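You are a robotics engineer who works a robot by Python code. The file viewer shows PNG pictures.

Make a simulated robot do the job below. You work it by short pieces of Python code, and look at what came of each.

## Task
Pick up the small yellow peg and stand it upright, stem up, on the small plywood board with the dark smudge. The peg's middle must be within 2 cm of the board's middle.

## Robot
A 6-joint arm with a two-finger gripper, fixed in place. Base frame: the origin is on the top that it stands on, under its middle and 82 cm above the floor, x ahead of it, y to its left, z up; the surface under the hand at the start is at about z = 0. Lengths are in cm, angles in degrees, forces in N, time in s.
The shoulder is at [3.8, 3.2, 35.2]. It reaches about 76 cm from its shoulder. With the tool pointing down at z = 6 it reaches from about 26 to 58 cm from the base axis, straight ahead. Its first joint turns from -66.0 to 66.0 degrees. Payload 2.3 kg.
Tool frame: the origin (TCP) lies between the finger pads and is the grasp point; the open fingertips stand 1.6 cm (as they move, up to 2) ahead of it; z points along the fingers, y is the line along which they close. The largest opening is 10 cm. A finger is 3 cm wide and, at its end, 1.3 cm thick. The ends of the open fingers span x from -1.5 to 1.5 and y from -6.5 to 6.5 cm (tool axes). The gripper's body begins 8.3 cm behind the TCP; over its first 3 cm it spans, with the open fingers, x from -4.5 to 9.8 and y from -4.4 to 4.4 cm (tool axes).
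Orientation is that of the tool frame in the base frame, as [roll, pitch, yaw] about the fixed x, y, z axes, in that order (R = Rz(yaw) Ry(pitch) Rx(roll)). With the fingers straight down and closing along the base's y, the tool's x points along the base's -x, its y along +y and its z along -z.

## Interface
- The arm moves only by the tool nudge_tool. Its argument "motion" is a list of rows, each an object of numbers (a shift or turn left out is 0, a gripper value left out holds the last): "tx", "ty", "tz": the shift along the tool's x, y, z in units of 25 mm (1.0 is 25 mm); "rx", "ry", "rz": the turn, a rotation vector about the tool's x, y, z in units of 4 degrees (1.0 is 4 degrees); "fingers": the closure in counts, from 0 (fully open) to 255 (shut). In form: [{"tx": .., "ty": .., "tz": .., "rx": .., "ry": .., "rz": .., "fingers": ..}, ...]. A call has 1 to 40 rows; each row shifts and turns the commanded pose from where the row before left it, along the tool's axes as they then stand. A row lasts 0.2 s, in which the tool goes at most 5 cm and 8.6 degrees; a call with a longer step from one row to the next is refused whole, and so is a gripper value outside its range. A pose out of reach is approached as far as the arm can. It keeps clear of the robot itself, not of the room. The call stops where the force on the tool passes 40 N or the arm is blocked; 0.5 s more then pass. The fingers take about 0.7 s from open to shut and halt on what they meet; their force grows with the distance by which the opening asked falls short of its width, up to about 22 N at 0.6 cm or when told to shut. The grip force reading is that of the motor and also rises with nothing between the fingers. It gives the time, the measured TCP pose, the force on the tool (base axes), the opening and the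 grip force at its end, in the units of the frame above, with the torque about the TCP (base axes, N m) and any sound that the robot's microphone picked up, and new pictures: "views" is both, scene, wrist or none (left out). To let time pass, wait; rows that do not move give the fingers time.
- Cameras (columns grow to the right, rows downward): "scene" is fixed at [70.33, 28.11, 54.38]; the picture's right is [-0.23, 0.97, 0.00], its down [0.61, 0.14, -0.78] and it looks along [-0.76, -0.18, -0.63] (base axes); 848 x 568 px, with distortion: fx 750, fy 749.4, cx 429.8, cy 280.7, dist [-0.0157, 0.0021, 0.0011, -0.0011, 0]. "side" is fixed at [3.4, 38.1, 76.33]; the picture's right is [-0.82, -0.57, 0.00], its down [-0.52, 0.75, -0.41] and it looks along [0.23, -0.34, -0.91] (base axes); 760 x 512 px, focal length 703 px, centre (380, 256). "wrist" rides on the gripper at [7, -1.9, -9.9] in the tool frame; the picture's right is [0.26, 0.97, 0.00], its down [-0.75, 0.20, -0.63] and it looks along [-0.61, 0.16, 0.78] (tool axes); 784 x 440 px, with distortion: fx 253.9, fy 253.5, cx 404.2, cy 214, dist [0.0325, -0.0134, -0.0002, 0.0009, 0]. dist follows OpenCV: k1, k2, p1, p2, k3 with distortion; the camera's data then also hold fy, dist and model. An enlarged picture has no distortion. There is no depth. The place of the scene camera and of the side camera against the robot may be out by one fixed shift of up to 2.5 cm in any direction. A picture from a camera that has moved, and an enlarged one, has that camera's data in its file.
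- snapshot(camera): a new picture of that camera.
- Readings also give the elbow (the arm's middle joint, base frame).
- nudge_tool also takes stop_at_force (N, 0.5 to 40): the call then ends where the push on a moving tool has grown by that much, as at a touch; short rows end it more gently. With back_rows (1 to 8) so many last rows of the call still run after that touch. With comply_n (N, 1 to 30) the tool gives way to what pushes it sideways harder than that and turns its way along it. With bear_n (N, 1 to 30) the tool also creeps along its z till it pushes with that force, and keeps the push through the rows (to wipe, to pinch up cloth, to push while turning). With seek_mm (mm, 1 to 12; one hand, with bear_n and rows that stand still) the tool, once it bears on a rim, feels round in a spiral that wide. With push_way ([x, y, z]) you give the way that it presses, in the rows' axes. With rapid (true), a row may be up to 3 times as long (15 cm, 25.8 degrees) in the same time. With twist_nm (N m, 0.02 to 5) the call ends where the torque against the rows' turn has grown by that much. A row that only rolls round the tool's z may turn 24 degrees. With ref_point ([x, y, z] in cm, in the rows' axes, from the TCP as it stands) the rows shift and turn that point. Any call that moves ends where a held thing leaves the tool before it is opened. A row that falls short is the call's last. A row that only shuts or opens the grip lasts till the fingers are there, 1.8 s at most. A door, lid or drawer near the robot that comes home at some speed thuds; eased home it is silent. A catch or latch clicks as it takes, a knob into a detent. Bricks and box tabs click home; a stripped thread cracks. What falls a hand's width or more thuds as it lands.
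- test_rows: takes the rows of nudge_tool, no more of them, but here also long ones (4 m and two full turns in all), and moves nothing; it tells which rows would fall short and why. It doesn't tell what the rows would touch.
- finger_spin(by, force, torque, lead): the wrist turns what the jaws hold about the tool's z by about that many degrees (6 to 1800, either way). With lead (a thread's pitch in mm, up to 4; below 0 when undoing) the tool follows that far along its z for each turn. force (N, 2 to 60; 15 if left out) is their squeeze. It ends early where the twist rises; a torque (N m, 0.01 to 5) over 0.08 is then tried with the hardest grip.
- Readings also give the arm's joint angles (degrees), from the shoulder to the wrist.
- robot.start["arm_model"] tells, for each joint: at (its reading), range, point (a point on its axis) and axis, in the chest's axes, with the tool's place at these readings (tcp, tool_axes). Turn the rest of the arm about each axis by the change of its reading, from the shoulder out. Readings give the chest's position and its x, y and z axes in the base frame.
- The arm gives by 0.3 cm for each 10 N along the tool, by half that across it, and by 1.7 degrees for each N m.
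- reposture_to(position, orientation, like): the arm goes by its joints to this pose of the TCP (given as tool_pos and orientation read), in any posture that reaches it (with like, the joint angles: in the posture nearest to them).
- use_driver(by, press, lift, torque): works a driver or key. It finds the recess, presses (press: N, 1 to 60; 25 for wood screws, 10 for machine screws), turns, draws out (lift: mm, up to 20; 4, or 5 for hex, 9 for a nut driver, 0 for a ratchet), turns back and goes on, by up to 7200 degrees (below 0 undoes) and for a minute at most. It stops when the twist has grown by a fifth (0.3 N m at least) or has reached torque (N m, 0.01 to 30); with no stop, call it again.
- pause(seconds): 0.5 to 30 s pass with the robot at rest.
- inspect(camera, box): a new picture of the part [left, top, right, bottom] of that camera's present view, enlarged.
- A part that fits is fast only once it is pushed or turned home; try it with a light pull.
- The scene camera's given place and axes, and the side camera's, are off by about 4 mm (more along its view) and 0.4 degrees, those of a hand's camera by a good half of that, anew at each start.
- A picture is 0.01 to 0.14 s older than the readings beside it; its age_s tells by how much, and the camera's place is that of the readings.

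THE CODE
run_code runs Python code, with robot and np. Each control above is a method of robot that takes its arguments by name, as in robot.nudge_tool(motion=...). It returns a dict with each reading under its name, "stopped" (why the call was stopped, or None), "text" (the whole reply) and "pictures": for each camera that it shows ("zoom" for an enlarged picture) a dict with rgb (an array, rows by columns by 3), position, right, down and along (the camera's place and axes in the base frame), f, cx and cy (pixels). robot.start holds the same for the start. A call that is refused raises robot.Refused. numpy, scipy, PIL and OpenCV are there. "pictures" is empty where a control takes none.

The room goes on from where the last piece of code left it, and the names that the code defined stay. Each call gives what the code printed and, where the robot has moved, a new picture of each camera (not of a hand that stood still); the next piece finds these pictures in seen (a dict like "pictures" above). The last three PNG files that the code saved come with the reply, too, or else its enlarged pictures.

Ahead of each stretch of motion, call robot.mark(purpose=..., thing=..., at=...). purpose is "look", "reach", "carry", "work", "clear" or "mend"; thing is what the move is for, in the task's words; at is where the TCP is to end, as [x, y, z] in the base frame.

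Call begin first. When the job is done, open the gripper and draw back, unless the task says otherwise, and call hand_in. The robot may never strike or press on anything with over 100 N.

Request:
begin()

```text
The code runs in /workdir/runs/start0.
time: 0.0
tool_pos: [28.98, 24.12, 31.44]
orientation: [179.9, 0.0, 179.9]
force: [0.7, -0.2, -0.4]
wrist_torque: [0.01, 0.01, 0.0]
finger_gap: 10.01
grasp_force: 0.1
joint angles: [-39.9, 15.8, 0.0, 105.4, 0.1, 58.7, 39.8]
elbow: [12.0, 10.25, 63.46]
chest position: [0.03, -0.03, 35.18]
chest axes: [[1.0, 0.0, 0.0], [0.0, 1.0, 0.0], [0.0, 0.0, 1.0]]
at 0 s; pictures: scene, wrist, side
```

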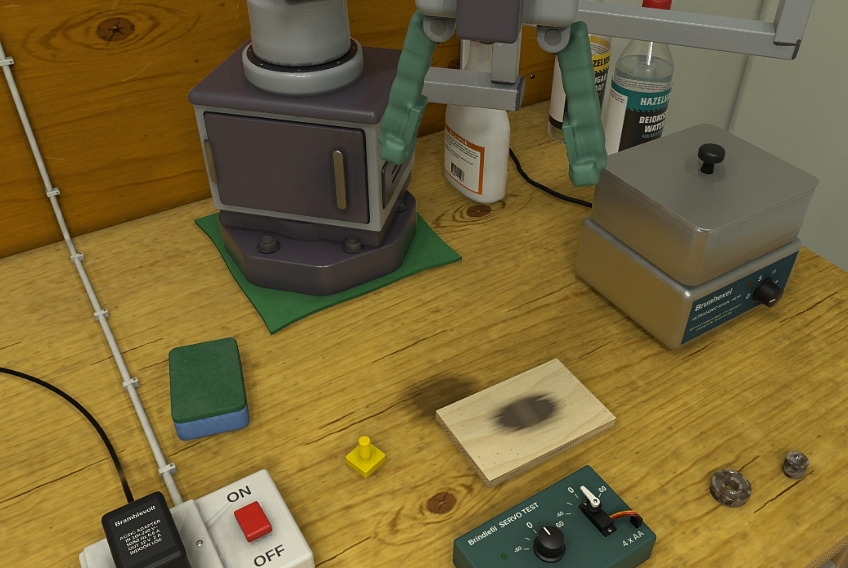

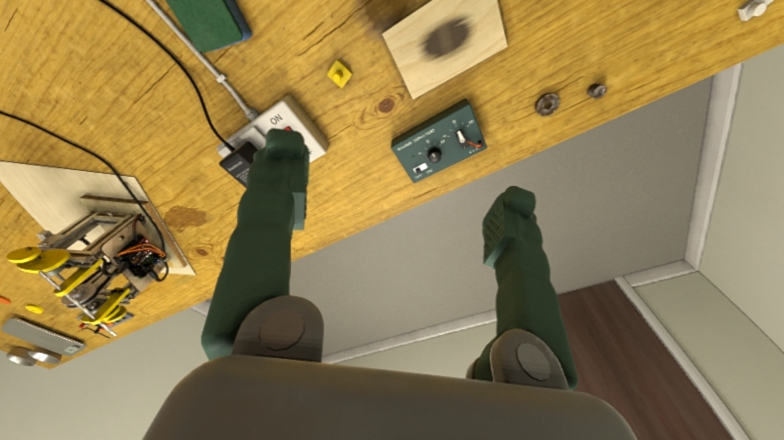

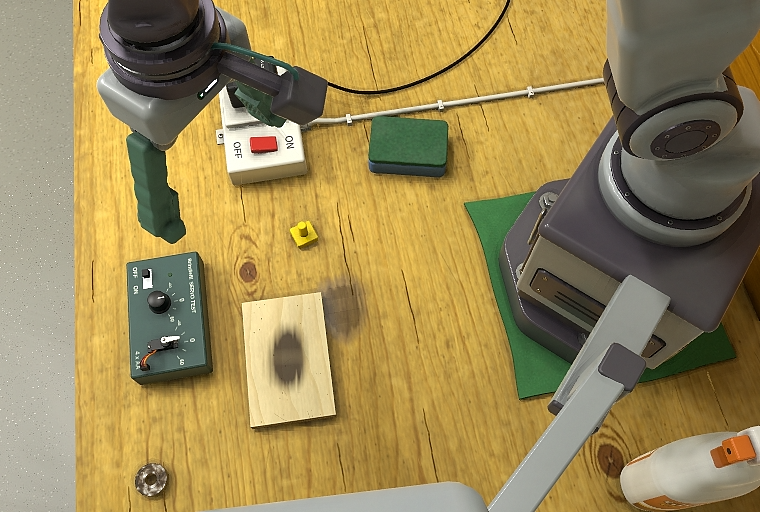

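```python
print({k:(v if k!='pictures' else list(v)) for k,v in robot.start.items()})
for k,p in robot.start['pictures'].items():
    print(k,{a:b for a,b in p.items() if a!='rgb'})
from PIL import Image
z1=robot.inspect(camera='scene',box=[325,420,405,490]); 
z2=robot.inspect(camera='side',box=[270,205,340,265]); 
z3=robot.inspect(camera='wrist',box=[310,45,370,100]);
for z in (z1,z2,z3):
    p=z['pictures']['zoom']; print({a:b for a,b in p.items() if a!='rgb'},p['rgb'].shape)
```

```text
{'stopped': None, 'text': 'time: 0.0\ntool_pos: [28.98, 24.12, 31.44]\norientation: [179.9, 0.0, 179.9]\nforce: [0.7, -0.2, -0.4]\nwrist_torque: [0.01, 0.01, 0.0]\nfinger_gap: 10.01\ngrasp_force: 0.1\njoint angles: [-39.9, 15.8, 0.0, 105.4, 0.1, 58.7, 39.8]\nelbow: [12.0, 10.25, 63.46]\nchest position: [0.03, -0.03, 35.18]\nchest axes: [[1.0, 0.0, 0.0], [0.0, 1.0, 0.0], [0.0, 0.0, 1.0]]', 'time': 0.0, 'tool_pos': [28.98, 24.12, 31.44], 'orientation': [179.9, 0.0, 179.9], 'force': [0.7, -0.2, -0.4], 'wrist_torque': [0.01, 0.01, 0.0], 'finger_gap': 10.01, 'grasp_force': 0.1, 'joint angles': [-39.9, 15.8, 0.0, 105.4, 0.1, 58.7, 39.8], 'elbow': [12.0, 10.25, 63.46], 'chest position': [0.03, -0.03, 35.18], 'chest axes': [[1.0, 0.0, 0.0], [0.0, 1.0, 0.0], [0.0, 0.0, 1.0]], 'pictures': ['scene', 'wrist', 'side'], 'arm_model': {'at': [-39.85, 15.79, 0.0, 105.43, 0.05, 58.72, 39.8], 'range': [[-64.0, 64.0], [-84.0, 118.0], [0.0, 0.0], [2.0, 147.0], [-164.0, 164.0], [-115.0, 115.0], [-172.0, 172.0]], 'point': [[0.0, 0.0, -11.2], [3.84, 3.2, 0.0], [5.7, 4.76, 8.58], [11.97, 9.99, 27.87], [18.11, 15.12, 26.07], [28.96, 24.17, 17.5], [28.96, 24.18, 11.2]], 'axis': [[0.0, 0.0, -1.0], [-0.6408, 0.7677, 0.0], [0.0, 0.0, 0.0], [-0.6408, 0.7677, 0.0], [0.6564, 0.548, -0.5184], [-0.6405, 0.768, 0.0008],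 [0.0002, 0.0011, -1.0]], 'slides': [False, False, False, False, False, False, False], 'tcp': [28.96, 24.2, -3.8], 'tool_axes': [[-1.0, -0.0004, -0.0002], [-0.0004, 1.0, 0.0011], [0.0002, 0.0011, -1.0]]}}
scene {'position': array([70.33, 28.11, 54.38]), 'right': array([-0.2295,  0.9733,  0.    ]), 'down': array([ 0.6087,  0.1435, -0.7803]), 'along': array([-0.7595, -0.1791, -0.6254]), 'f': 750.0, 'cx': 429.8, 'cy': 280.7, 'fy': 749.4, 'dist': array([-0.0157,  0.0021,  0.0011, -0.0011,  0.    ]), 'model': 'radial', 'age_s': 0.029}
wrist {'position': array([21.95, 22.22, 41.38]), 'right': array([-2.577e-01,  9.663e-01, -1.000e-04]), 'down': array([0.7501, 0.2002, 0.6303]), 'along': array([ 0.6091,  0.1623, -0.7764]), 'f': 253.9, 'cx': 404.2, 'cy': 214.0, 'fy': 253.5, 'dist': array([ 0.0325, -0.0134, -0.0002,  0.0009,  0.    ]), 'model': 'radial', 'age_s': 0.025}
side {'position': array([ 3.4 , 38.1 , 76.33]), 'right': array([-0.8228, -0.5683,  0.    ]), 'down': array([-0.5184,  0.7506, -0.4097]), 'along': array([ 0.2329, -0.3371, -0.9122]), 'f': 703.4, 'cx': 380.0, 'cy': 256.0, 'age_s': 0.029}
{'position': array([70.33, 28.11, 54.38]), 'right': array([-0.2295,  0.9733,  0.    ]), 'down': array([ 0.6087,  0.1435, -0.7803]), 'along': array([-0.7595, -0.1791, -0.6254]), 'f': 6112.9, 'cx': 951.9, 'cy': -1136.2, 'age_s': 0.029} (572, 848, 3)
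{'position': array([ 3.4 , 38.1 , 76.33]), 'right': array([-0.8228, -0.5683,  0.    ]), 'down': array([-0.5184,  0.7506, -0.4097]), 'along': array([ 0.2329, -0.3371, -0.9122]), 'f': 6002.0, 'cx': 1020.0, 'cy': 435.2, 'age_s': 0.029} (512, 760, 3)
{'position': array([21.95, 22.22, 41.38]), 'right': array([-2.577e-01,  9.663e-01, -1.000e-04]), 'down': array([0.7501, 0.2002, 0.6303]), 'along': array([ 0.6091,  0.1623, -0.7764]), 'f': 2081.6, 'cx': 913.8, 'cy': 1371.2, 'age_s': 0.025} (443, 784, 3)
at 0 s; pictures: 002_zoom.png, 003_zoom.png, 004_zoom.png
```

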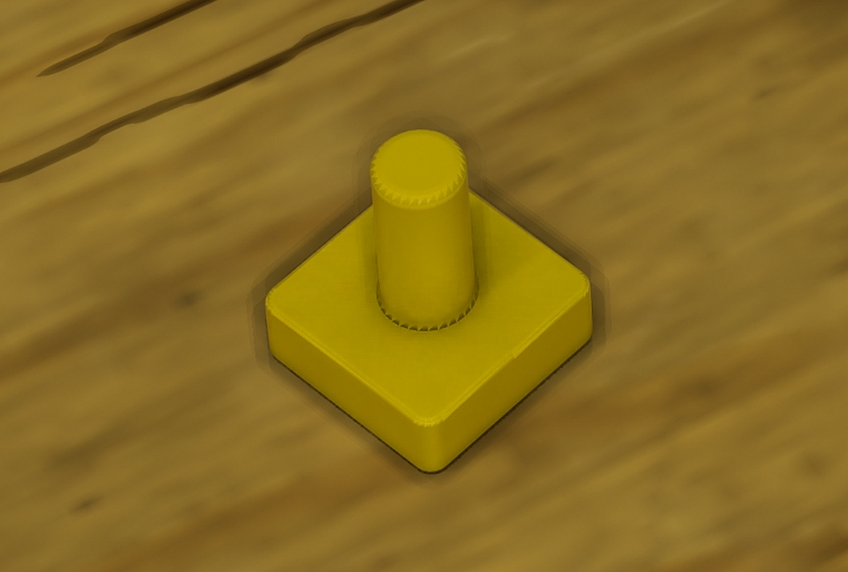

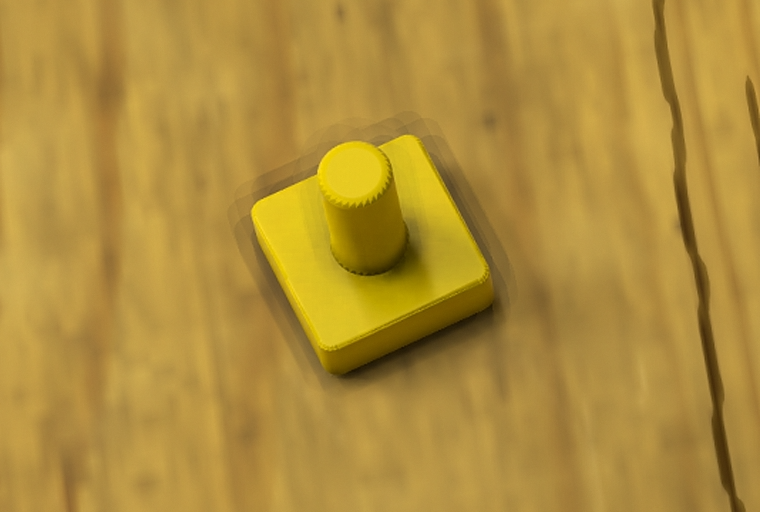

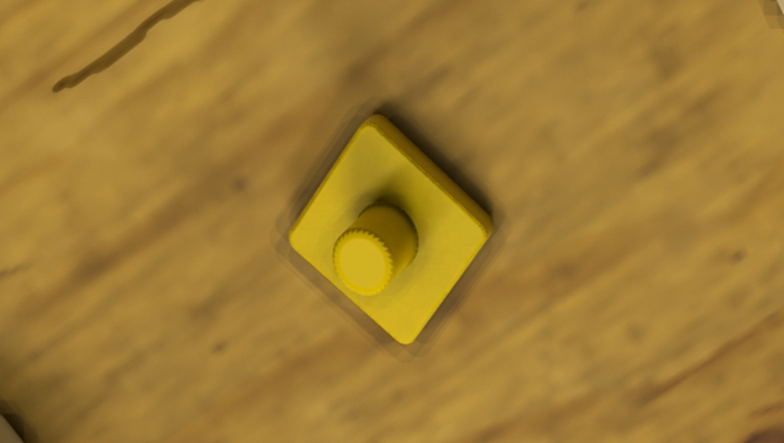

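```python
import cv2
def ray(p,u,v):
    if 'dist' in p:
        K=np.array([[p['f'],0,p['cx']],[0,p.get('fy',p['f']),p['cy']],[0,0,1]])
        x,y=cv2.undistortPoints(np.array([[[u,v]]],float),K,np.array(p['dist']))[0,0]
    else:
        x,y=(u-p['cx'])/p['f'],(v-p['cy'])/p['f']
    d=np.array(p['along'])+x*np.array(p['right'])+y*np.array(p['down'])
    return np.array(p['position'],float),d/np.linalg.norm(d)
def onz(p,u,v,z):
    o,d=ray(p,u,v); return o+d*(z-o[2])/d[2]
def tri(rs):
    A=np.zeros((3,3));b=np.zeros(3)
    for o,d in rs:
        M=np.eye(3)-np.outer(d,d);A+=M;b+=M@o
    X=np.linalg.solve(A,b)
    return X,[float(np.linalg.norm(np.cross(X-o,d))) for o,d in rs]
P1,P2,P3=[z['pictures']['zoom'] for z in (z1,z2,z3)]
top=[ray(P1,419,165),ray(P2,354,171),ray(P3,362,263)]
print(tri(top),tri(top[:2]),tri([top[0],top[2]]),tri(top[1:]))
for z in (0,0.9):
  print(z)
  print('scene',[onz(P1,*q,z).round(2) for q in [(263,298),(429,428),(594,283)]])
  print('side',[onz(P2,*q,z).round(2) for q in [(248,206),(327,353),(493,275),(416,131)]])
  print('wrist',[onz(P3,*q,z).round(2) for q in [(286,240),(407,349),(492,234),(371,117)]])
print('bottom',onz(P1,431,477,0),onz(P2,336,378,0),onz(P2,497,303,0),onz(P3,377,110,0))
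b1=robot.inspect(camera='scene',box=[425,345,630,495])['pictures']['zoom']
b2=robot.inspect(camera='side',box=[200,280,380,440])['pictures']['zoom']
b3=robot.inspect(camera='wrist',box=[370,0,530,110])['pictures']['zoom']
```

```text
(array([31.44604507, 14.03303797,  4.07565584]), [0.7598955386429795, 0.7120386941815932, 1.4428685233120087]) (array([31.4833654 , 13.24652981,  3.96807512]), [0.0023374611001851543, 0.00233746110018614]) (array([31.49430775, 14.3606178 ,  3.91637351]), [1.0957183843546432, 1.0957183843546408]) (array([28.62957194, 16.63040019, 12.64400581]), [0.6497517084359203, 0.6497517084359322])
0
scene [array([30.59, 10.95,  0.  ]), array([31.83, 13.24,  0.  ]), array([29.56, 14.44,  0.  ])]
side [array([33.92, 13.18,  0.  ]), array([31.61, 14.38,  0.  ]), array([30.42, 12.08,  0.  ]), array([32.68, 10.87,  0.  ])]
wrist [array([32.28, 13.42,  0.  ]), array([33.52, 15.69,  0.  ]), array([31.24, 16.94,  0.  ]), array([29.98, 14.69,  0.  ])]
0.9
scene [array([31.25, 11.23,  0.9 ]), array([32.47, 13.48,  0.9 ]), array([30.23, 14.67,  0.9 ])]
side [array([33.56, 13.48,  0.9 ]), array([31.27, 14.66,  0.9 ]), array([30.1 , 12.39,  0.9 ]), array([32.34, 11.2 ,  0.9 ])]
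wrist [array([32.05, 13.61,  0.9 ]), array([33.26, 15.84,  0.9 ]), array([31.04, 17.06,  0.9 ]), array([29.81, 14.86,  0.9 ])]
bottom [ 3.24352707e+01  1.34462818e+01 -7.10542736e-15] [31.26721676 14.61273797  0.        ] [30.10734665 12.39858557  0.        ] [29.84846774 14.78237625  0.        ]
at 0 s; pictures: 005_zoom.png, 006_zoom.png, 007_zoom.png
```

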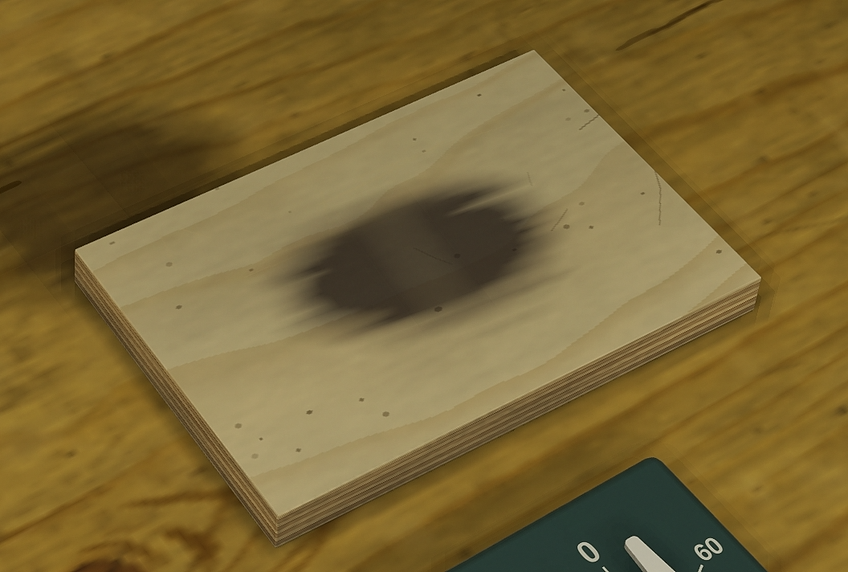

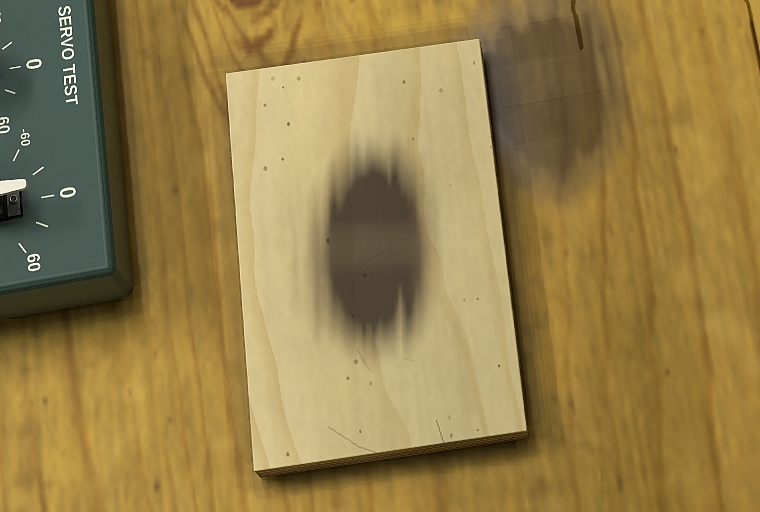

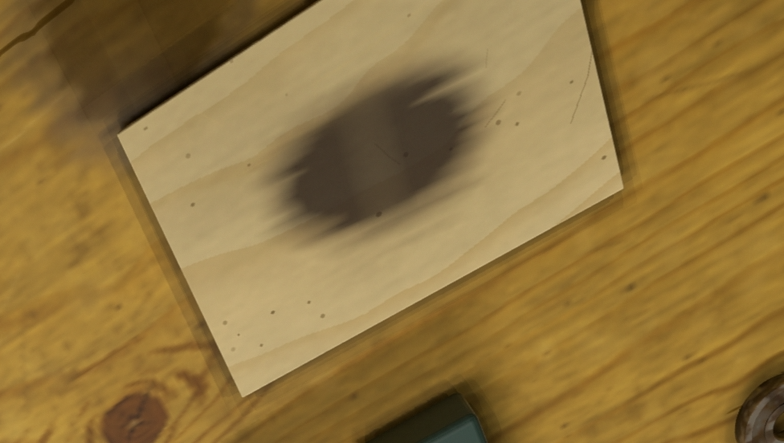

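```python
pts={'pegtop':[(P1,419,165),(P2,354,171),(P3,362,263)],
'pegA':[(P1,429,428),(P2,248,206),(P3,407,349)],
'pegB':[(P1,594,283),(P2,327,353),(P3,492,234)],
'pegD':[(P1,263,298),(P2,416,131),(P3,286,240)],
'b1':[(b1,75,250),(b2,480,39),(b3,118,135)],
'b2':[(b1,279,517),(b2,226,73),(b3,242,397)],
'b3':[(b1,761,279),(b2,254,471),(b3,623,187)],
'b4':[(b1,534,50),(b2,527,431)],
'dot':[(b1,438,309),(b2,328,240),(b3,379,214)],
}
XS={}
for k,v in pts.items():
    X,e=tri([ray(*a) for a in v[:2]]); XS[k]=X; print(k,X.round(2),np.round(e,2))
A=np.zeros((3,3));b=np.zeros(3)
for k,v in pts.items():
    if len(v)<3: continue
    o,d=ray(*v[2]);M=np.eye(3)-np.outer(d,d);A+=M;b+=M@(o-XS[k])
s=np.linalg.solve(A,b);print('shift',s,np.linalg.eigvalsh(A))
for k,v in pts.items():
    if len(v)<3: continue
    o,d=ray(*v[2]);print(k,(XS[k]+s).round(2),np.linalg.norm(np.cross(XS[k]+s-o,d)).round(3))
print('peg bottom',tri([ray(P1,594,335),ray(P2,336,378)]))
def proj(p,X):
    d=np.array(X)-np.array(p['position']);x=d@p['right']/(d@p['along']);y=d@p['down']/(d@p['along'])
    if 'dist' in p:
        K=np.array([[p['f'],0,p['cx']],[0,p.get('fy',p['f']),p['cy']],[0,0,1]])
        return cv2.projectPoints(np.array([[x,y,1.]]),np.zeros(3),np.zeros(3),K,np.array(p['dist']))[0][0,0]
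    return np.array([p['cx']+p['f']*x,p['cy']+p['f']*y])
f1=robot.inspect(camera='scene',box=[360,60,630,210])['pictures']['zoom']
f2=robot.inspect(camera='side',box=[110,60,310,260])['pictures']['zoom']
for f in (f1,f2):
    for dy in (-5.7,5.7):
        X=np.array([28.98,24.12+dy,31.44-1.6]);print(dy,proj(f,X),proj(f,X-s))
```

```text
pegtop [31.48 13.25  3.97] [0. 0.]
pegA [33.17 13.78  1.89] [0.02 0.02]
pegB [30.93 14.92  1.83] [0.02 0.02]
pegD [31.96 11.54  1.88] [0. 0.]
b1 [25.27 18.1   2.09] [0.04 0.04]
b2 [31.82 24.2   2.16] [0.04 0.04]
b3 [22.34 34.33  2.01] [0.11 0.11]
b4 [15.78 28.24  2.  ] [0.09 0.09]
dot [25.14 26.89  2.14] [0.07 0.07]
shift [ 0.14533978  2.07767386 -1.07485513] [0.31933556 7.70237413 7.97829031]
pegtop [31.63 15.32  2.89] 0.068
pegA [33.32 15.85  0.81] 0.043
pegB [31.08 17.    0.75] 0.042
pegD [32.11 13.62  0.8 ] 0.044
b1 [25.42 20.17  1.01] 0.055
b2 [31.97 26.28  1.08] 0.065
b3 [22.48 36.4   0.94] 0.091
dot [25.28 28.97  1.06] 0.044
peg bottom (array([30.9277023 , 14.88121653,  0.93230244]), [0.017610495505211023, 0.0176104955052156])
-5.7 [221.33465898 384.95535466] [124.6756952 323.9875066]
5.7 [782.27967017 451.86630388] [683.65490483 388.48180244]
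-5.7 [492.30003613 207.6295843 ] [533.26113063 142.57344808]
5.7 [240.01195282 486.71126147] [282.5112243  418.46118466]
at 0 s; pictures: 008_zoom.png, 009_zoom.png
```

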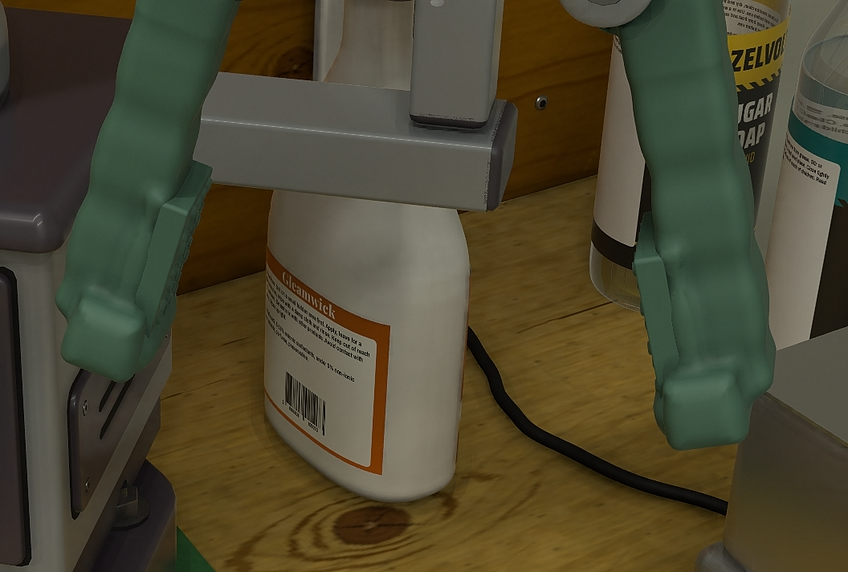

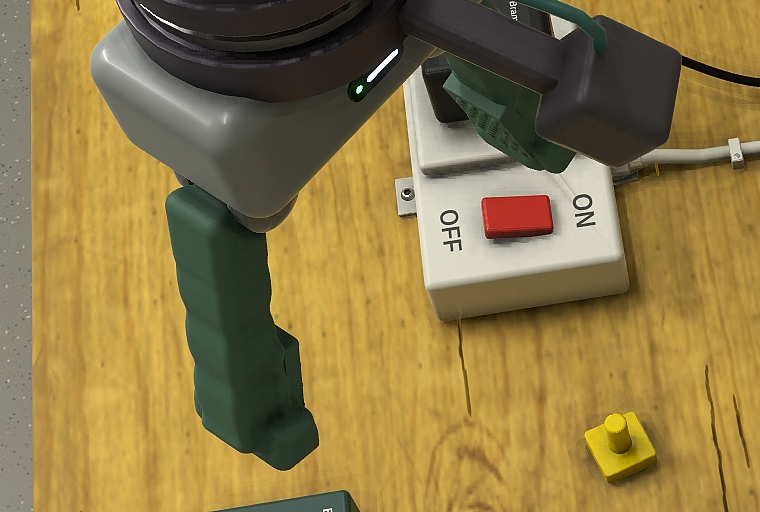

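```python
from scipy.spatial.transform import Rotation as Rot
last=robot.start
def Rof(r): return Rot.from_euler('xyz',r['orientation'],degrees=True).as_matrix()
def rows_along(points,R,fing=None):
    rows=[]
    for i in range(1,len(points)):
        d=R.T@(np.array(points[i])-np.array(points[i-1]))/2.5
        row={'tx':float(d[0]),'ty':float(d[1]),'tz':float(d[2])}
        if fing is not None: row['fingers']=int(round(fing[i]))
        rows.append(row)
    return rows
def ease(n):
    t=np.linspace(0,1,n+1); return 0.5-0.5*np.cos(np.pi*t)
def bez(ctrl,ts):
    from math import comb
    c=np.array(ctrl,float);m=len(c)-1
    return [sum(comb(m,k)*t**k*(1-t)**(m-k)*c[k] for k in range(m+1)) for t in ts]
p0=np.array(last['tool_pos']);R=Rof(last)
hover=np.array([31.6,15.3,8.0])
ts=ease(12)
path=bez([p0,[31.6,15.3,17],hover],ts)
rows=rows_along(path,R,np.minimum(ts*1.3,1)*145)
print(robot.test_rows(motion=rows)['text'])
robot.mark(purpose='reach',thing='small yellow peg',at=[31.6,15.3,3.3])
last=robot.nudge_tool(motion=rows,views='both')
print(last['text'])
```

```text
every row is in reach
time: 3.0
tool_pos: [31.56, 15.35, 7.98]
orientation: [180.0, 0.1, -180.0]
force: [0.2, 0.4, -0.3]
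wrist_torque: [0.04, 0.01, -0.01]
finger_gap: 4.28
grasp_force: 0.1
joint angles: [-26.0, 48.5, 0.0, 123.1, -0.2, 8.3, 26.1]
elbow: [26.03, 12.98, 52.65]
joints allow a turn about the tool's z of: [150.0, -200.0]
chest position: [0.03, -0.03, 35.18]
chest axes: [[1.0, 0.0, 0.0], [0.0, 1.0, 0.0], [0.0, 0.0, 1.0]]
at 3 s; pictures: scene, wrist, side
```

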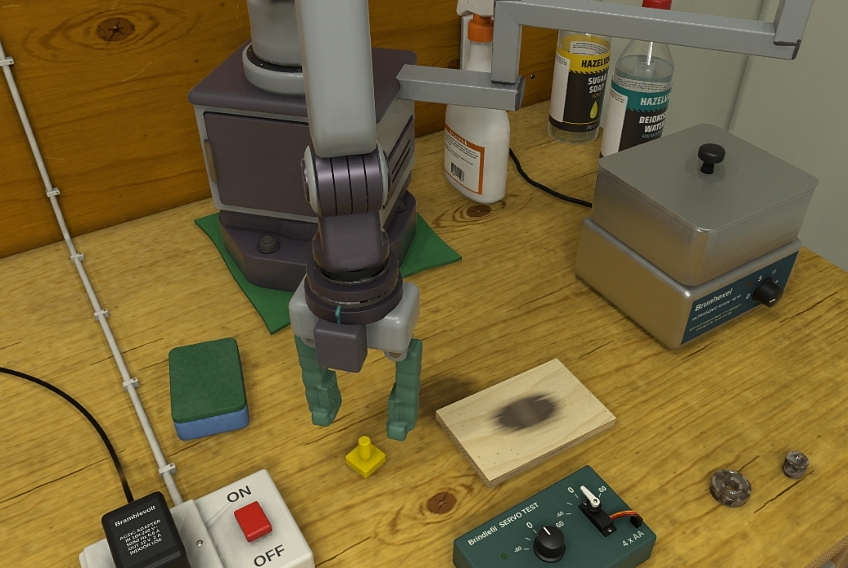

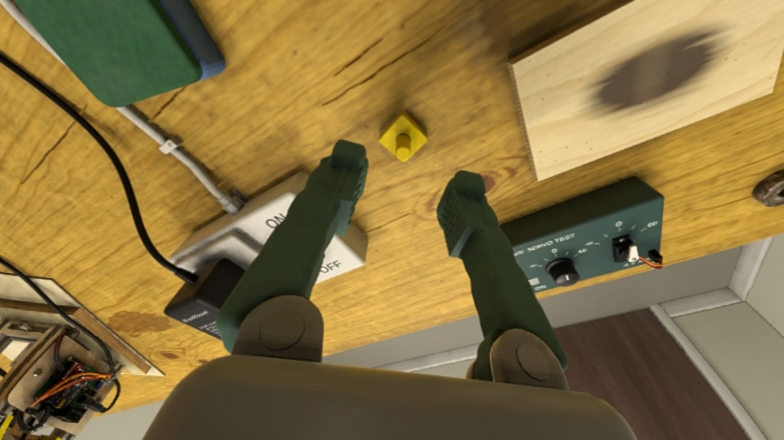

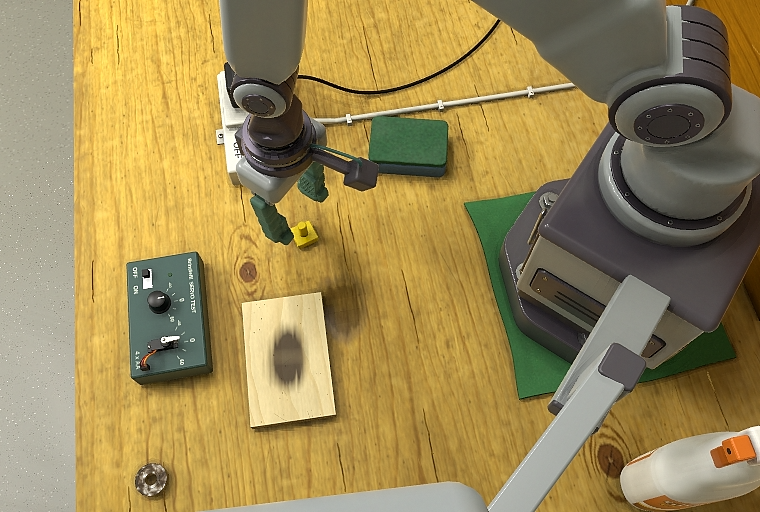

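```python
w=robot.inspect(camera='wrist',box=[310,100,510,240])['pictures']['zoom']
sc=robot.inspect(camera='scene',box=[270,280,460,490])['pictures']['zoom']
sd=robot.inspect(camera='side',box=[220,110,400,260])['pictures']['zoom']
print({a:b for a,b in w.items() if a!='rgb'})
for X in ([31.63,15.32,2.89],[31.63,15.32,0.8],[33.32,15.85,.81],[31.08,17,.75],[32.11,13.62,.8]): print(X,proj(w,X))
```

```text
{'position': array([24.59, 13.46, 17.88]), 'right': array([-2.585e-01,  9.660e-01, -1.000e-04]), 'down': array([0.7496, 0.2006, 0.6309]), 'along': array([ 0.6094,  0.1631, -0.7759]), 'f': 807.4, 'cx': 374.0, 'cy': 360.7, 'age_s': 0.043}
[31.63, 15.32, 2.89] [372.92602346 171.25040809]
[31.63, 15.32, 0.8] [373.03306982 128.80904206]
[33.32, 15.85, 0.81] [376.28923619 201.13156462]
[31.08, 17, 0.75] [452.98841298 123.67926902]
[32.11, 13.62, 0.8] [293.1905482  129.85622586]
at 3 s; pictures: 013_zoom.png, 014_zoom.png, 015_zoom.png
```

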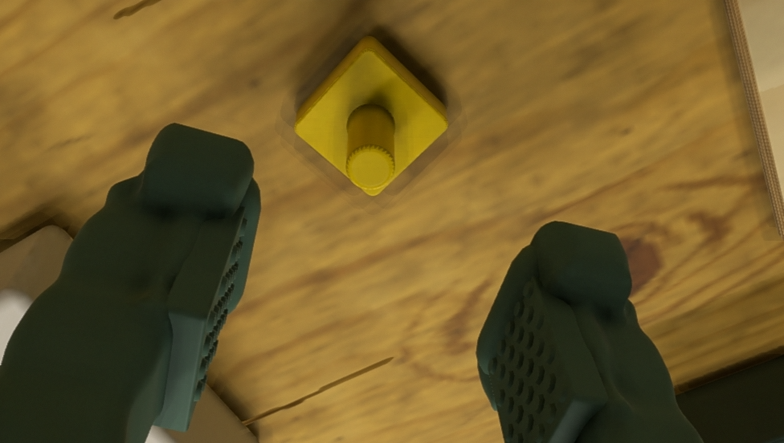

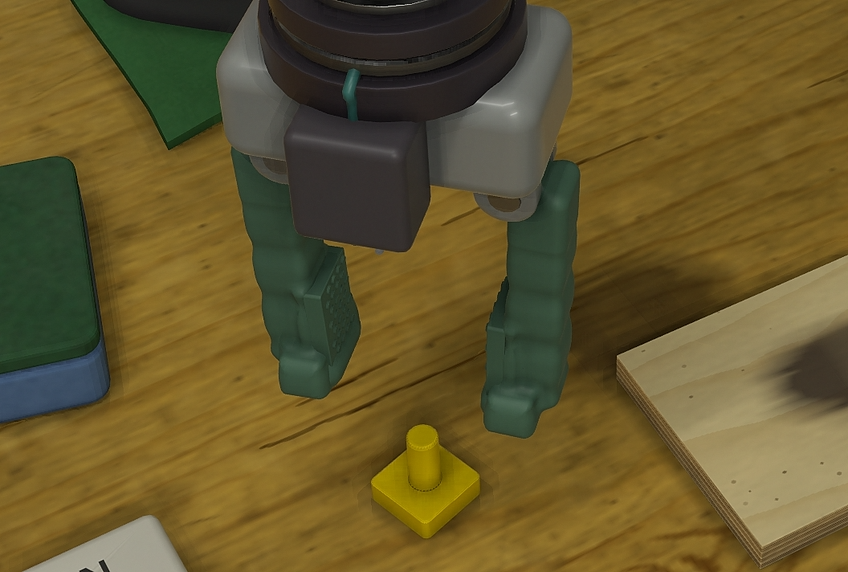

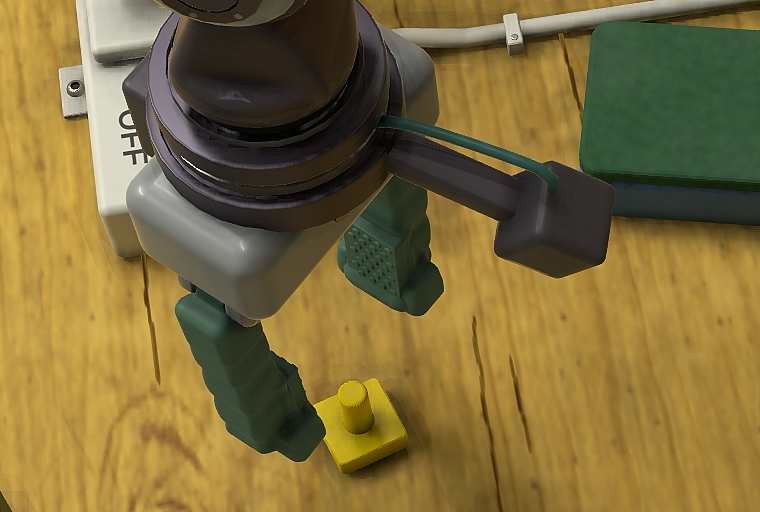

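```python
wp={'pegtop':(371,167),'pegA':(373,198),'pegB':(450,123),'pegD':(292,128)}
A=np.zeros((3,3));b=np.zeros(3)
for k,v in pts.items():
    obs=[v[2]] if len(v)>2 else []
    if k in wp: obs.append((w,*wp[k]))
    if k=='b1': obs.append((seen['wrist'],512,64))
    if k=='b2': obs.append((seen['wrist'],539,180))
    for a in obs:
        o,d=ray(*a);M=np.eye(3)-np.outer(d,d);A+=M;b+=M@(o-XS[k])
s2=np.linalg.solve(A,b);print(s2)
for k in XS: print(k,(XS[k]+s2).round(2))
for k in wp: print(k,tri([ray(*pts[k][2]),ray(w,*wp[k])]))
print('board mid',(XS['b1']+XS['b2']+XS['b3']+XS['b4'])/4+s2)
for X in ([31.56,15.35+2.8,6.0],[31.56,15.35-2.8,6.0]):
    for dx in (-1.5,1.5):
        print(X,dx,proj(sc,np.array(X)+[dx,0,0]-s2),proj(sd,np.array(X)+[dx,0,0]-s2),proj(w,np.array(X)+[dx,0,0]))
```

```text
[ 0.18592498  2.05785496 -1.25522246]
pegtop [31.67 15.3   2.71]
pegA [33.36 15.83  0.63]
pegB [31.12 16.98  0.57]
pegD [32.15 13.6   0.62]
b1 [25.46 20.15  0.83]
b2 [32.01 26.26  0.9 ]
b3 [22.52 36.38  0.76]
b4 [15.97 30.29  0.74]
dot [25.32 28.95  0.88]
pegtop (array([31.59373409, 15.26887195,  2.80371831]), [0.004136748285709089, 0.004136748285705305])
pegA (array([33.34830553, 15.78616519,  0.62179225]), [0.008249002014738951, 0.008249002014738821])
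pegB (array([31.15230711, 16.99527651,  0.49152941]), [0.027241899419895993, 0.027241899419904864])
pegD (array([32.07916678, 13.58810459,  0.78675666]), [4.543011004614597e-06, 4.543011005057667e-06])
board mid [23.98994112 28.2723717   0.80779253]
[31.56, 18.15, 6.0] -1.5 [521.10327781 342.73568726] [328.1571594  437.38815473] [563.03937829 211.90720505]
[31.56, 18.15, 6.0] 1.5 [494.73899575 417.65206394] [254.11468272 389.63289505] [498.87373419 349.76178653]
[31.56, 12.55, 6.0] -1.5 [346.91410108 311.47385233] [432.50345034 310.27130218] [224.80224008 127.82041942]
[31.56, 12.55, 6.0] 1.5 [314.48436002 383.99369533] [359.30546364 264.77626548] [199.97066734 285.32509599]
at 3 s; pictures: none, as the robot has not moved
```

```python
cmd=hover.copy(); R0=R.copy()
g=np.array([31.64,15.27,3.05])
ts=ease(5)
rows=rows_along(bez([cmd,g],ts),R0,145+ts*35)
rows+=[{'fingers':180},{'fingers':255},{'fingers':255}]
robot.mark(purpose='reach',thing='small yellow peg',at=g.tolist())
last=robot.nudge_tool(motion=rows,views='both'); cmd=g.copy()
print(last['text'])
w=robot.inspect(camera='wrist',box=[310,130,510,270])['pictures']['zoom']
sc=robot.inspect(camera='scene',box=[305,390,425,490])['pictures']['zoom']
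```

```text
time: 5.2
tool_pos: [31.58, 15.28, 3.0]
orientation: [180.0, 0.0, -180.0]
force: [-0.1, 0.2, 0.1]
mean force: [0.08, 0.04, 0.32]
wrist_torque: [0.01, -0.01, 0.02]
finger_gap: 1.02
grasp_force: 21.5
joint angles: [-25.9, 58.4, 0.0, 119.7, -0.4, 1.9, 26.2]
elbow: [28.52, 13.78, 48.53]
joints allow a turn about the tool's z of: [170.0, -220.0]
chest position: [0.03, -0.03, 35.18]
chest axes: [[1.0, 0.0, 0.0], [0.0, 1.0, 0.0], [0.0, 0.0, 1.0]]
at 5 s; pictures: scene, wrist, side, 017_zoom.png, 018_zoom.png
```

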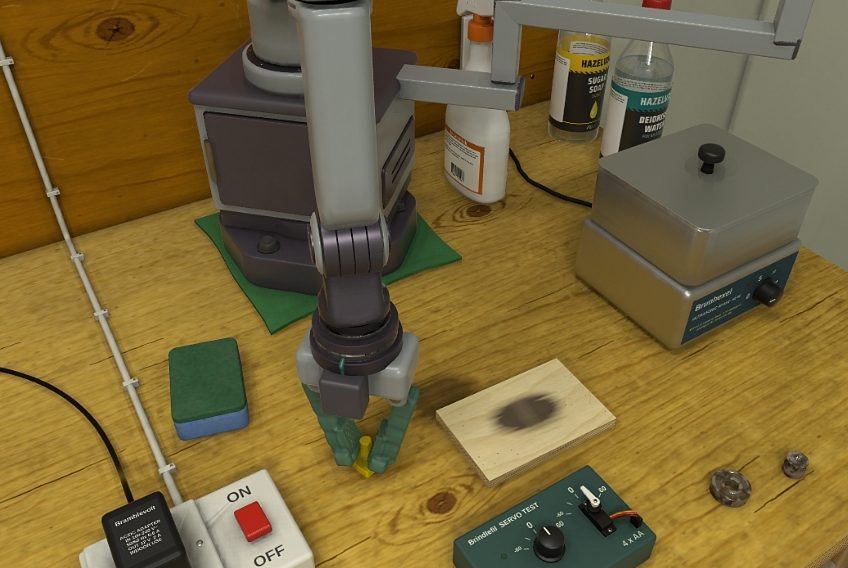

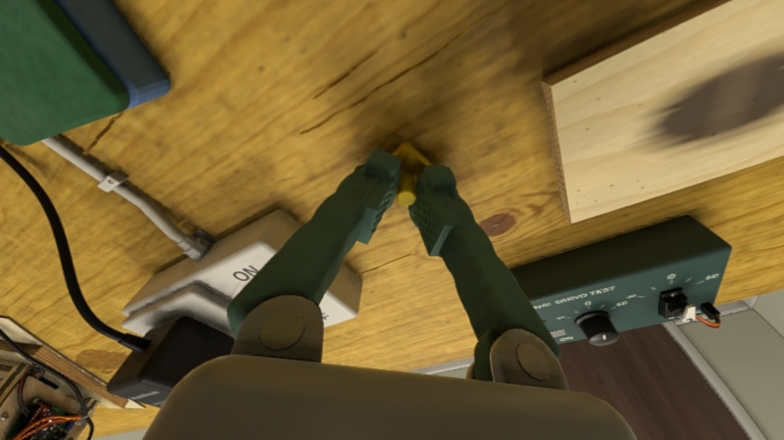

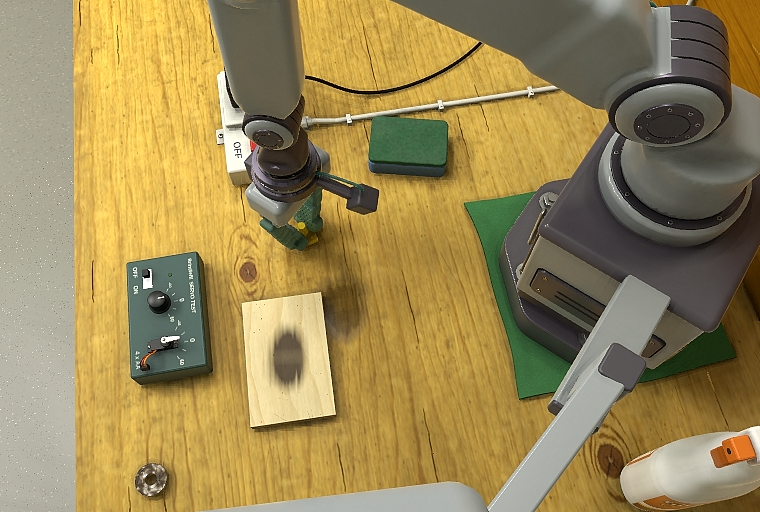

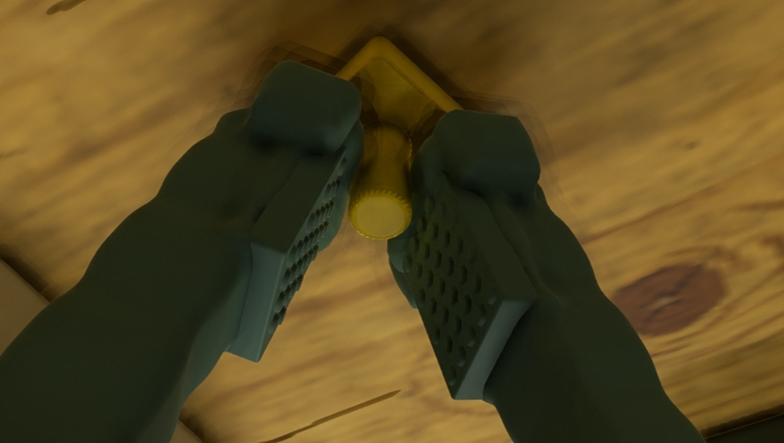

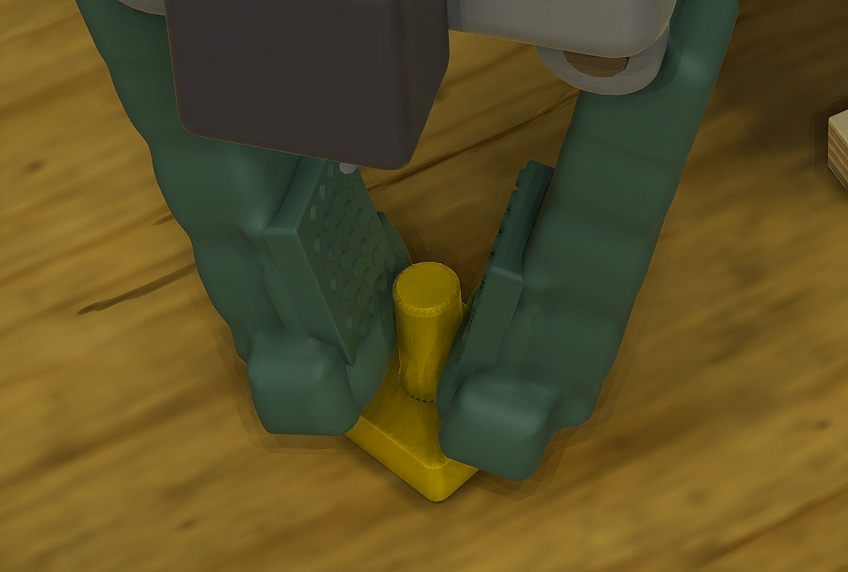

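```python
w_grip=w
tgt=np.array([24.0,28.28,5.2])
ts=ease(12)
path=bez([cmd,cmd+[0,0,7],tgt+[0,0,5],tgt],ts)
rows=rows_along(path,R0)
print(robot.test_rows(motion=rows)['text'])
robot.mark(purpose='carry',thing='small yellow peg',at=[24.0,28.28,4.15])
last=robot.nudge_tool(motion=rows,views='both'); cmd=tgt.copy()
print(last['text'])
w=robot.inspect(camera='wrist',box=[310,130,510,270])['pictures']['zoom']
sc=robot.inspect(camera='scene',box=[425,345,630,495])['pictures']['zoom']
sd=robot.inspect(camera='side',box=[200,280,380,440])['pictures']['zoom']
```

```text
every row is in reach
time: 8.0
tool_pos: [23.95, 28.24, 5.26]
orientation: [180.0, 0.0, -180.0]
force: [-0.3, 0.1, 0.2]
wrist_torque: [0.01, -0.01, 0.01]
finger_gap: 1.02
grasp_force: 21.8
joint angles: [-49.7, 54.9, 0.0, 116.3, -0.1, 8.7, 49.7]
elbow: [19.84, 23.5, 50.05]
joints allow a turn about the tool's z of: [120.0, -220.0]
chest position: [0.03, -0.03, 35.18]
chest axes: [[1.0, 0.0, 0.0], [0.0, 1.0, 0.0], [0.0, 0.0, 1.0]]
at 8 s; pictures: scene, wrist, side, 022_zoom.png, 023_zoom.png, 024_zoom.png
```

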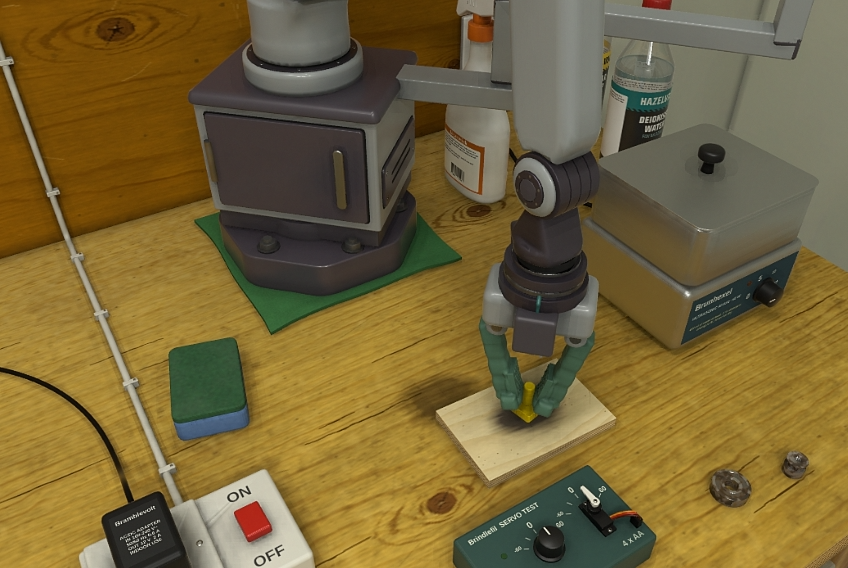

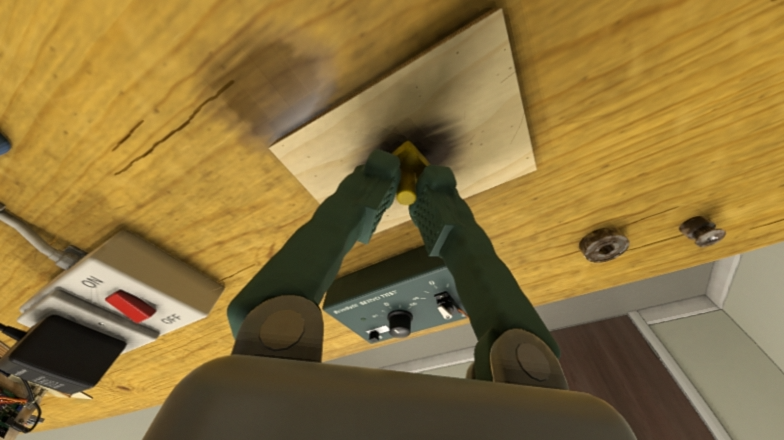

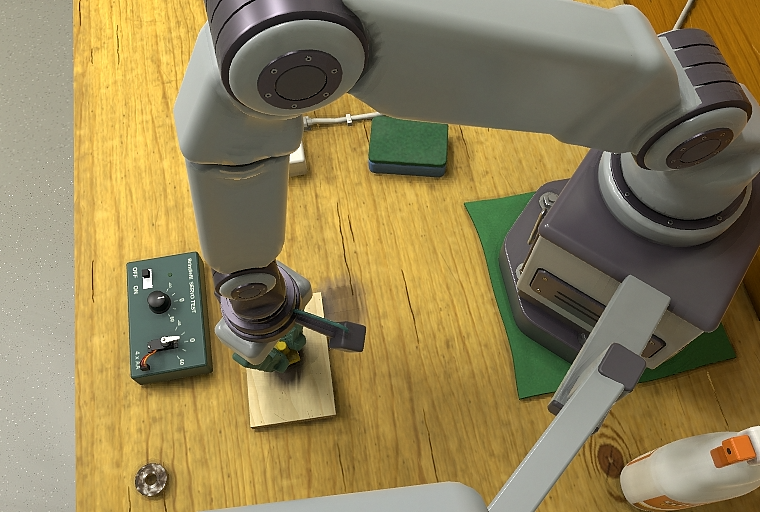

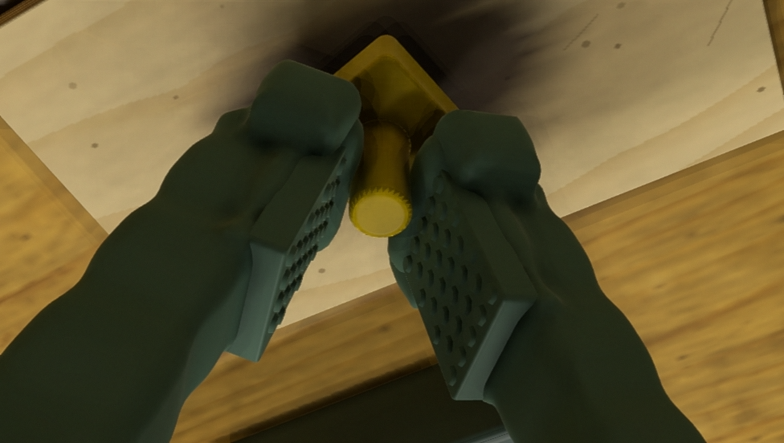

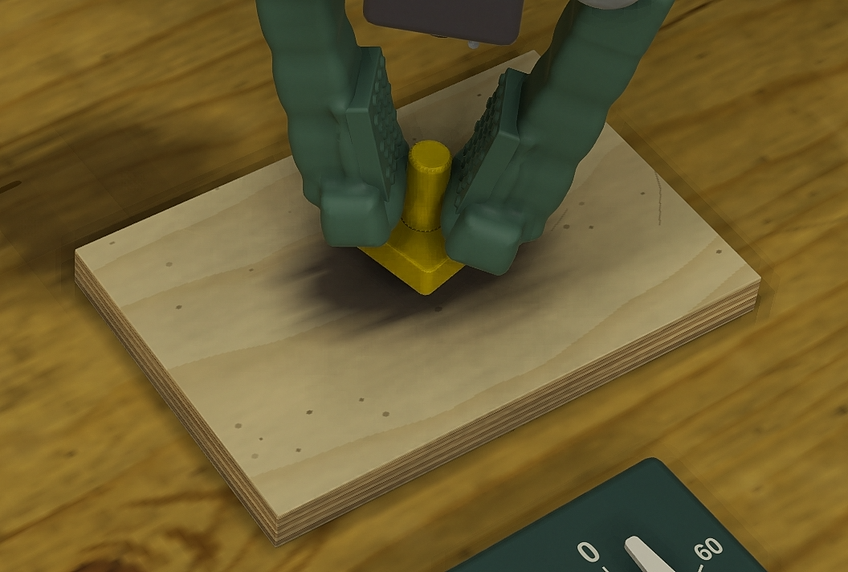

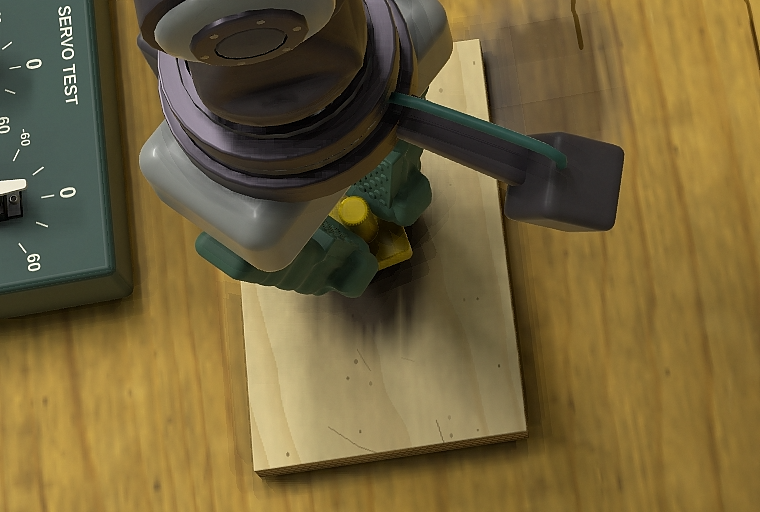

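```python
rows=[{'tz':d/2.5} for d in (0.3,0.3,0.2,0.12,0.1,0.1,0.1,0.1,0.1)]
robot.mark(purpose='carry',thing='small yellow peg',at=[24.0,28.28,4.15])
last=robot.nudge_tool(motion=rows,stop_at_force=2.5,views='both')
print(last['text'])
sc=robot.inspect(camera='scene',box=[480,365,580,445])['pictures']['zoom']
```

```text
time: 9.7
tool_pos: [23.98, 28.29, 4.36]
orientation: [180.0, 0.0, -180.0]
force: [0.0, 0.5, -0.2]
wrist_torque: [-0.03, -0.02, 0.0]
finger_gap: 1.02
grasp_force: 21.4
joint angles: [-49.7, 56.7, 0.0, 115.6, -0.1, 7.7, 49.7]
elbow: [20.11, 23.7, 49.13]
joints allow a turn about the tool's z of: [120.0, -220.0]
chest position: [0.03, -0.03, 35.18]
chest axes: [[1.0, 0.0, 0.0], [0.0, 1.0, 0.0], [0.0, 0.0, 1.0]]
stopped in row 6: the force on the tool changed by as much as was asked; the commanded pose now lies on the row's line, as far along as the tool got
at 10 s; pictures: scene, wrist, side, 027_zoom.png
```

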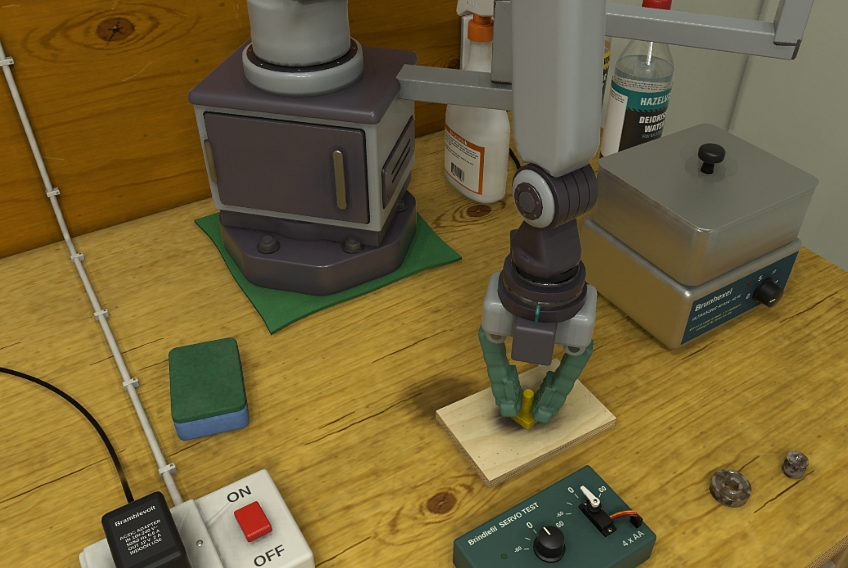

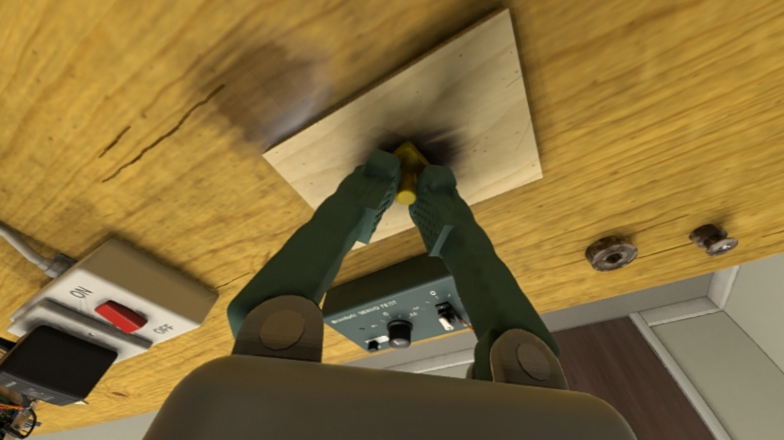

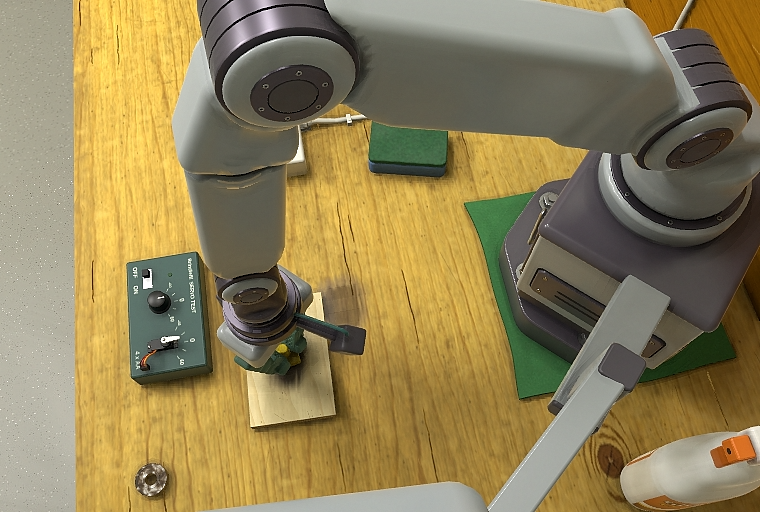

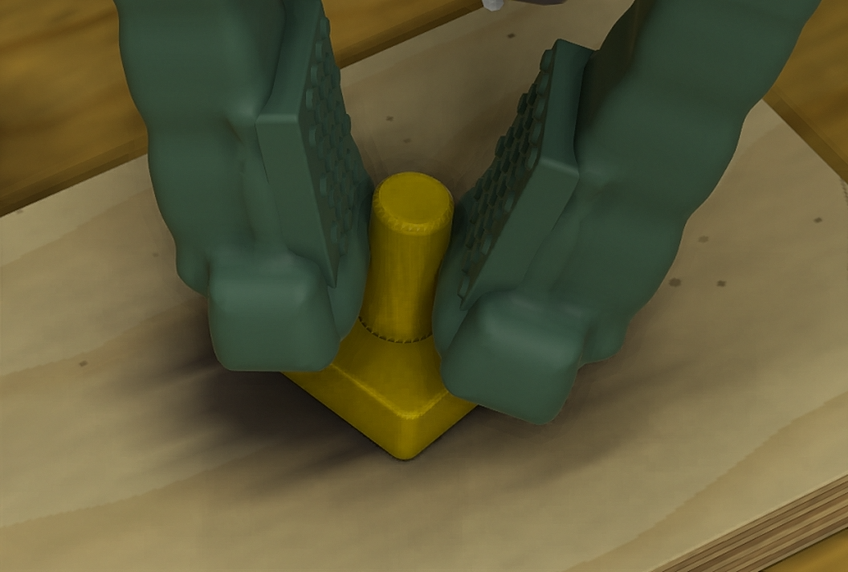

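```python
sd=robot.inspect(camera='side',box=[255,325,325,385])['pictures']['zoom']
# foot's front bottom corner, and board thickness, in the fixed cameras' own frame
print('board thickness: corner b2', tri([ray(b1,277,548),(XS['b2'],np.array([0,0,1.]))]), XS['b2'])
print('peg bottom at start', tri([ray(P1,431,473),(XS['pegA'],np.array([0,0,1.]))]))
print(proj(sc,XS['pegtop']+np.array([23.98,28.29,4.36])-np.array([31.58,15.28,3.0])))
```

```text
board thickness: corner b2 (array([31.8216974 , 24.18677267,  1.04996665]), [0.013565406086798496, 0.013565406086804697]) [31.82031774 24.20026773  2.15512694]
peg bottom at start (array([33.17849086, 13.75828231,  1.14580254]), [0.019160892489053366, 0.019160892489061707])
[422.85650548 183.93816453]
at 10 s; pictures: 029_zoom.png
```

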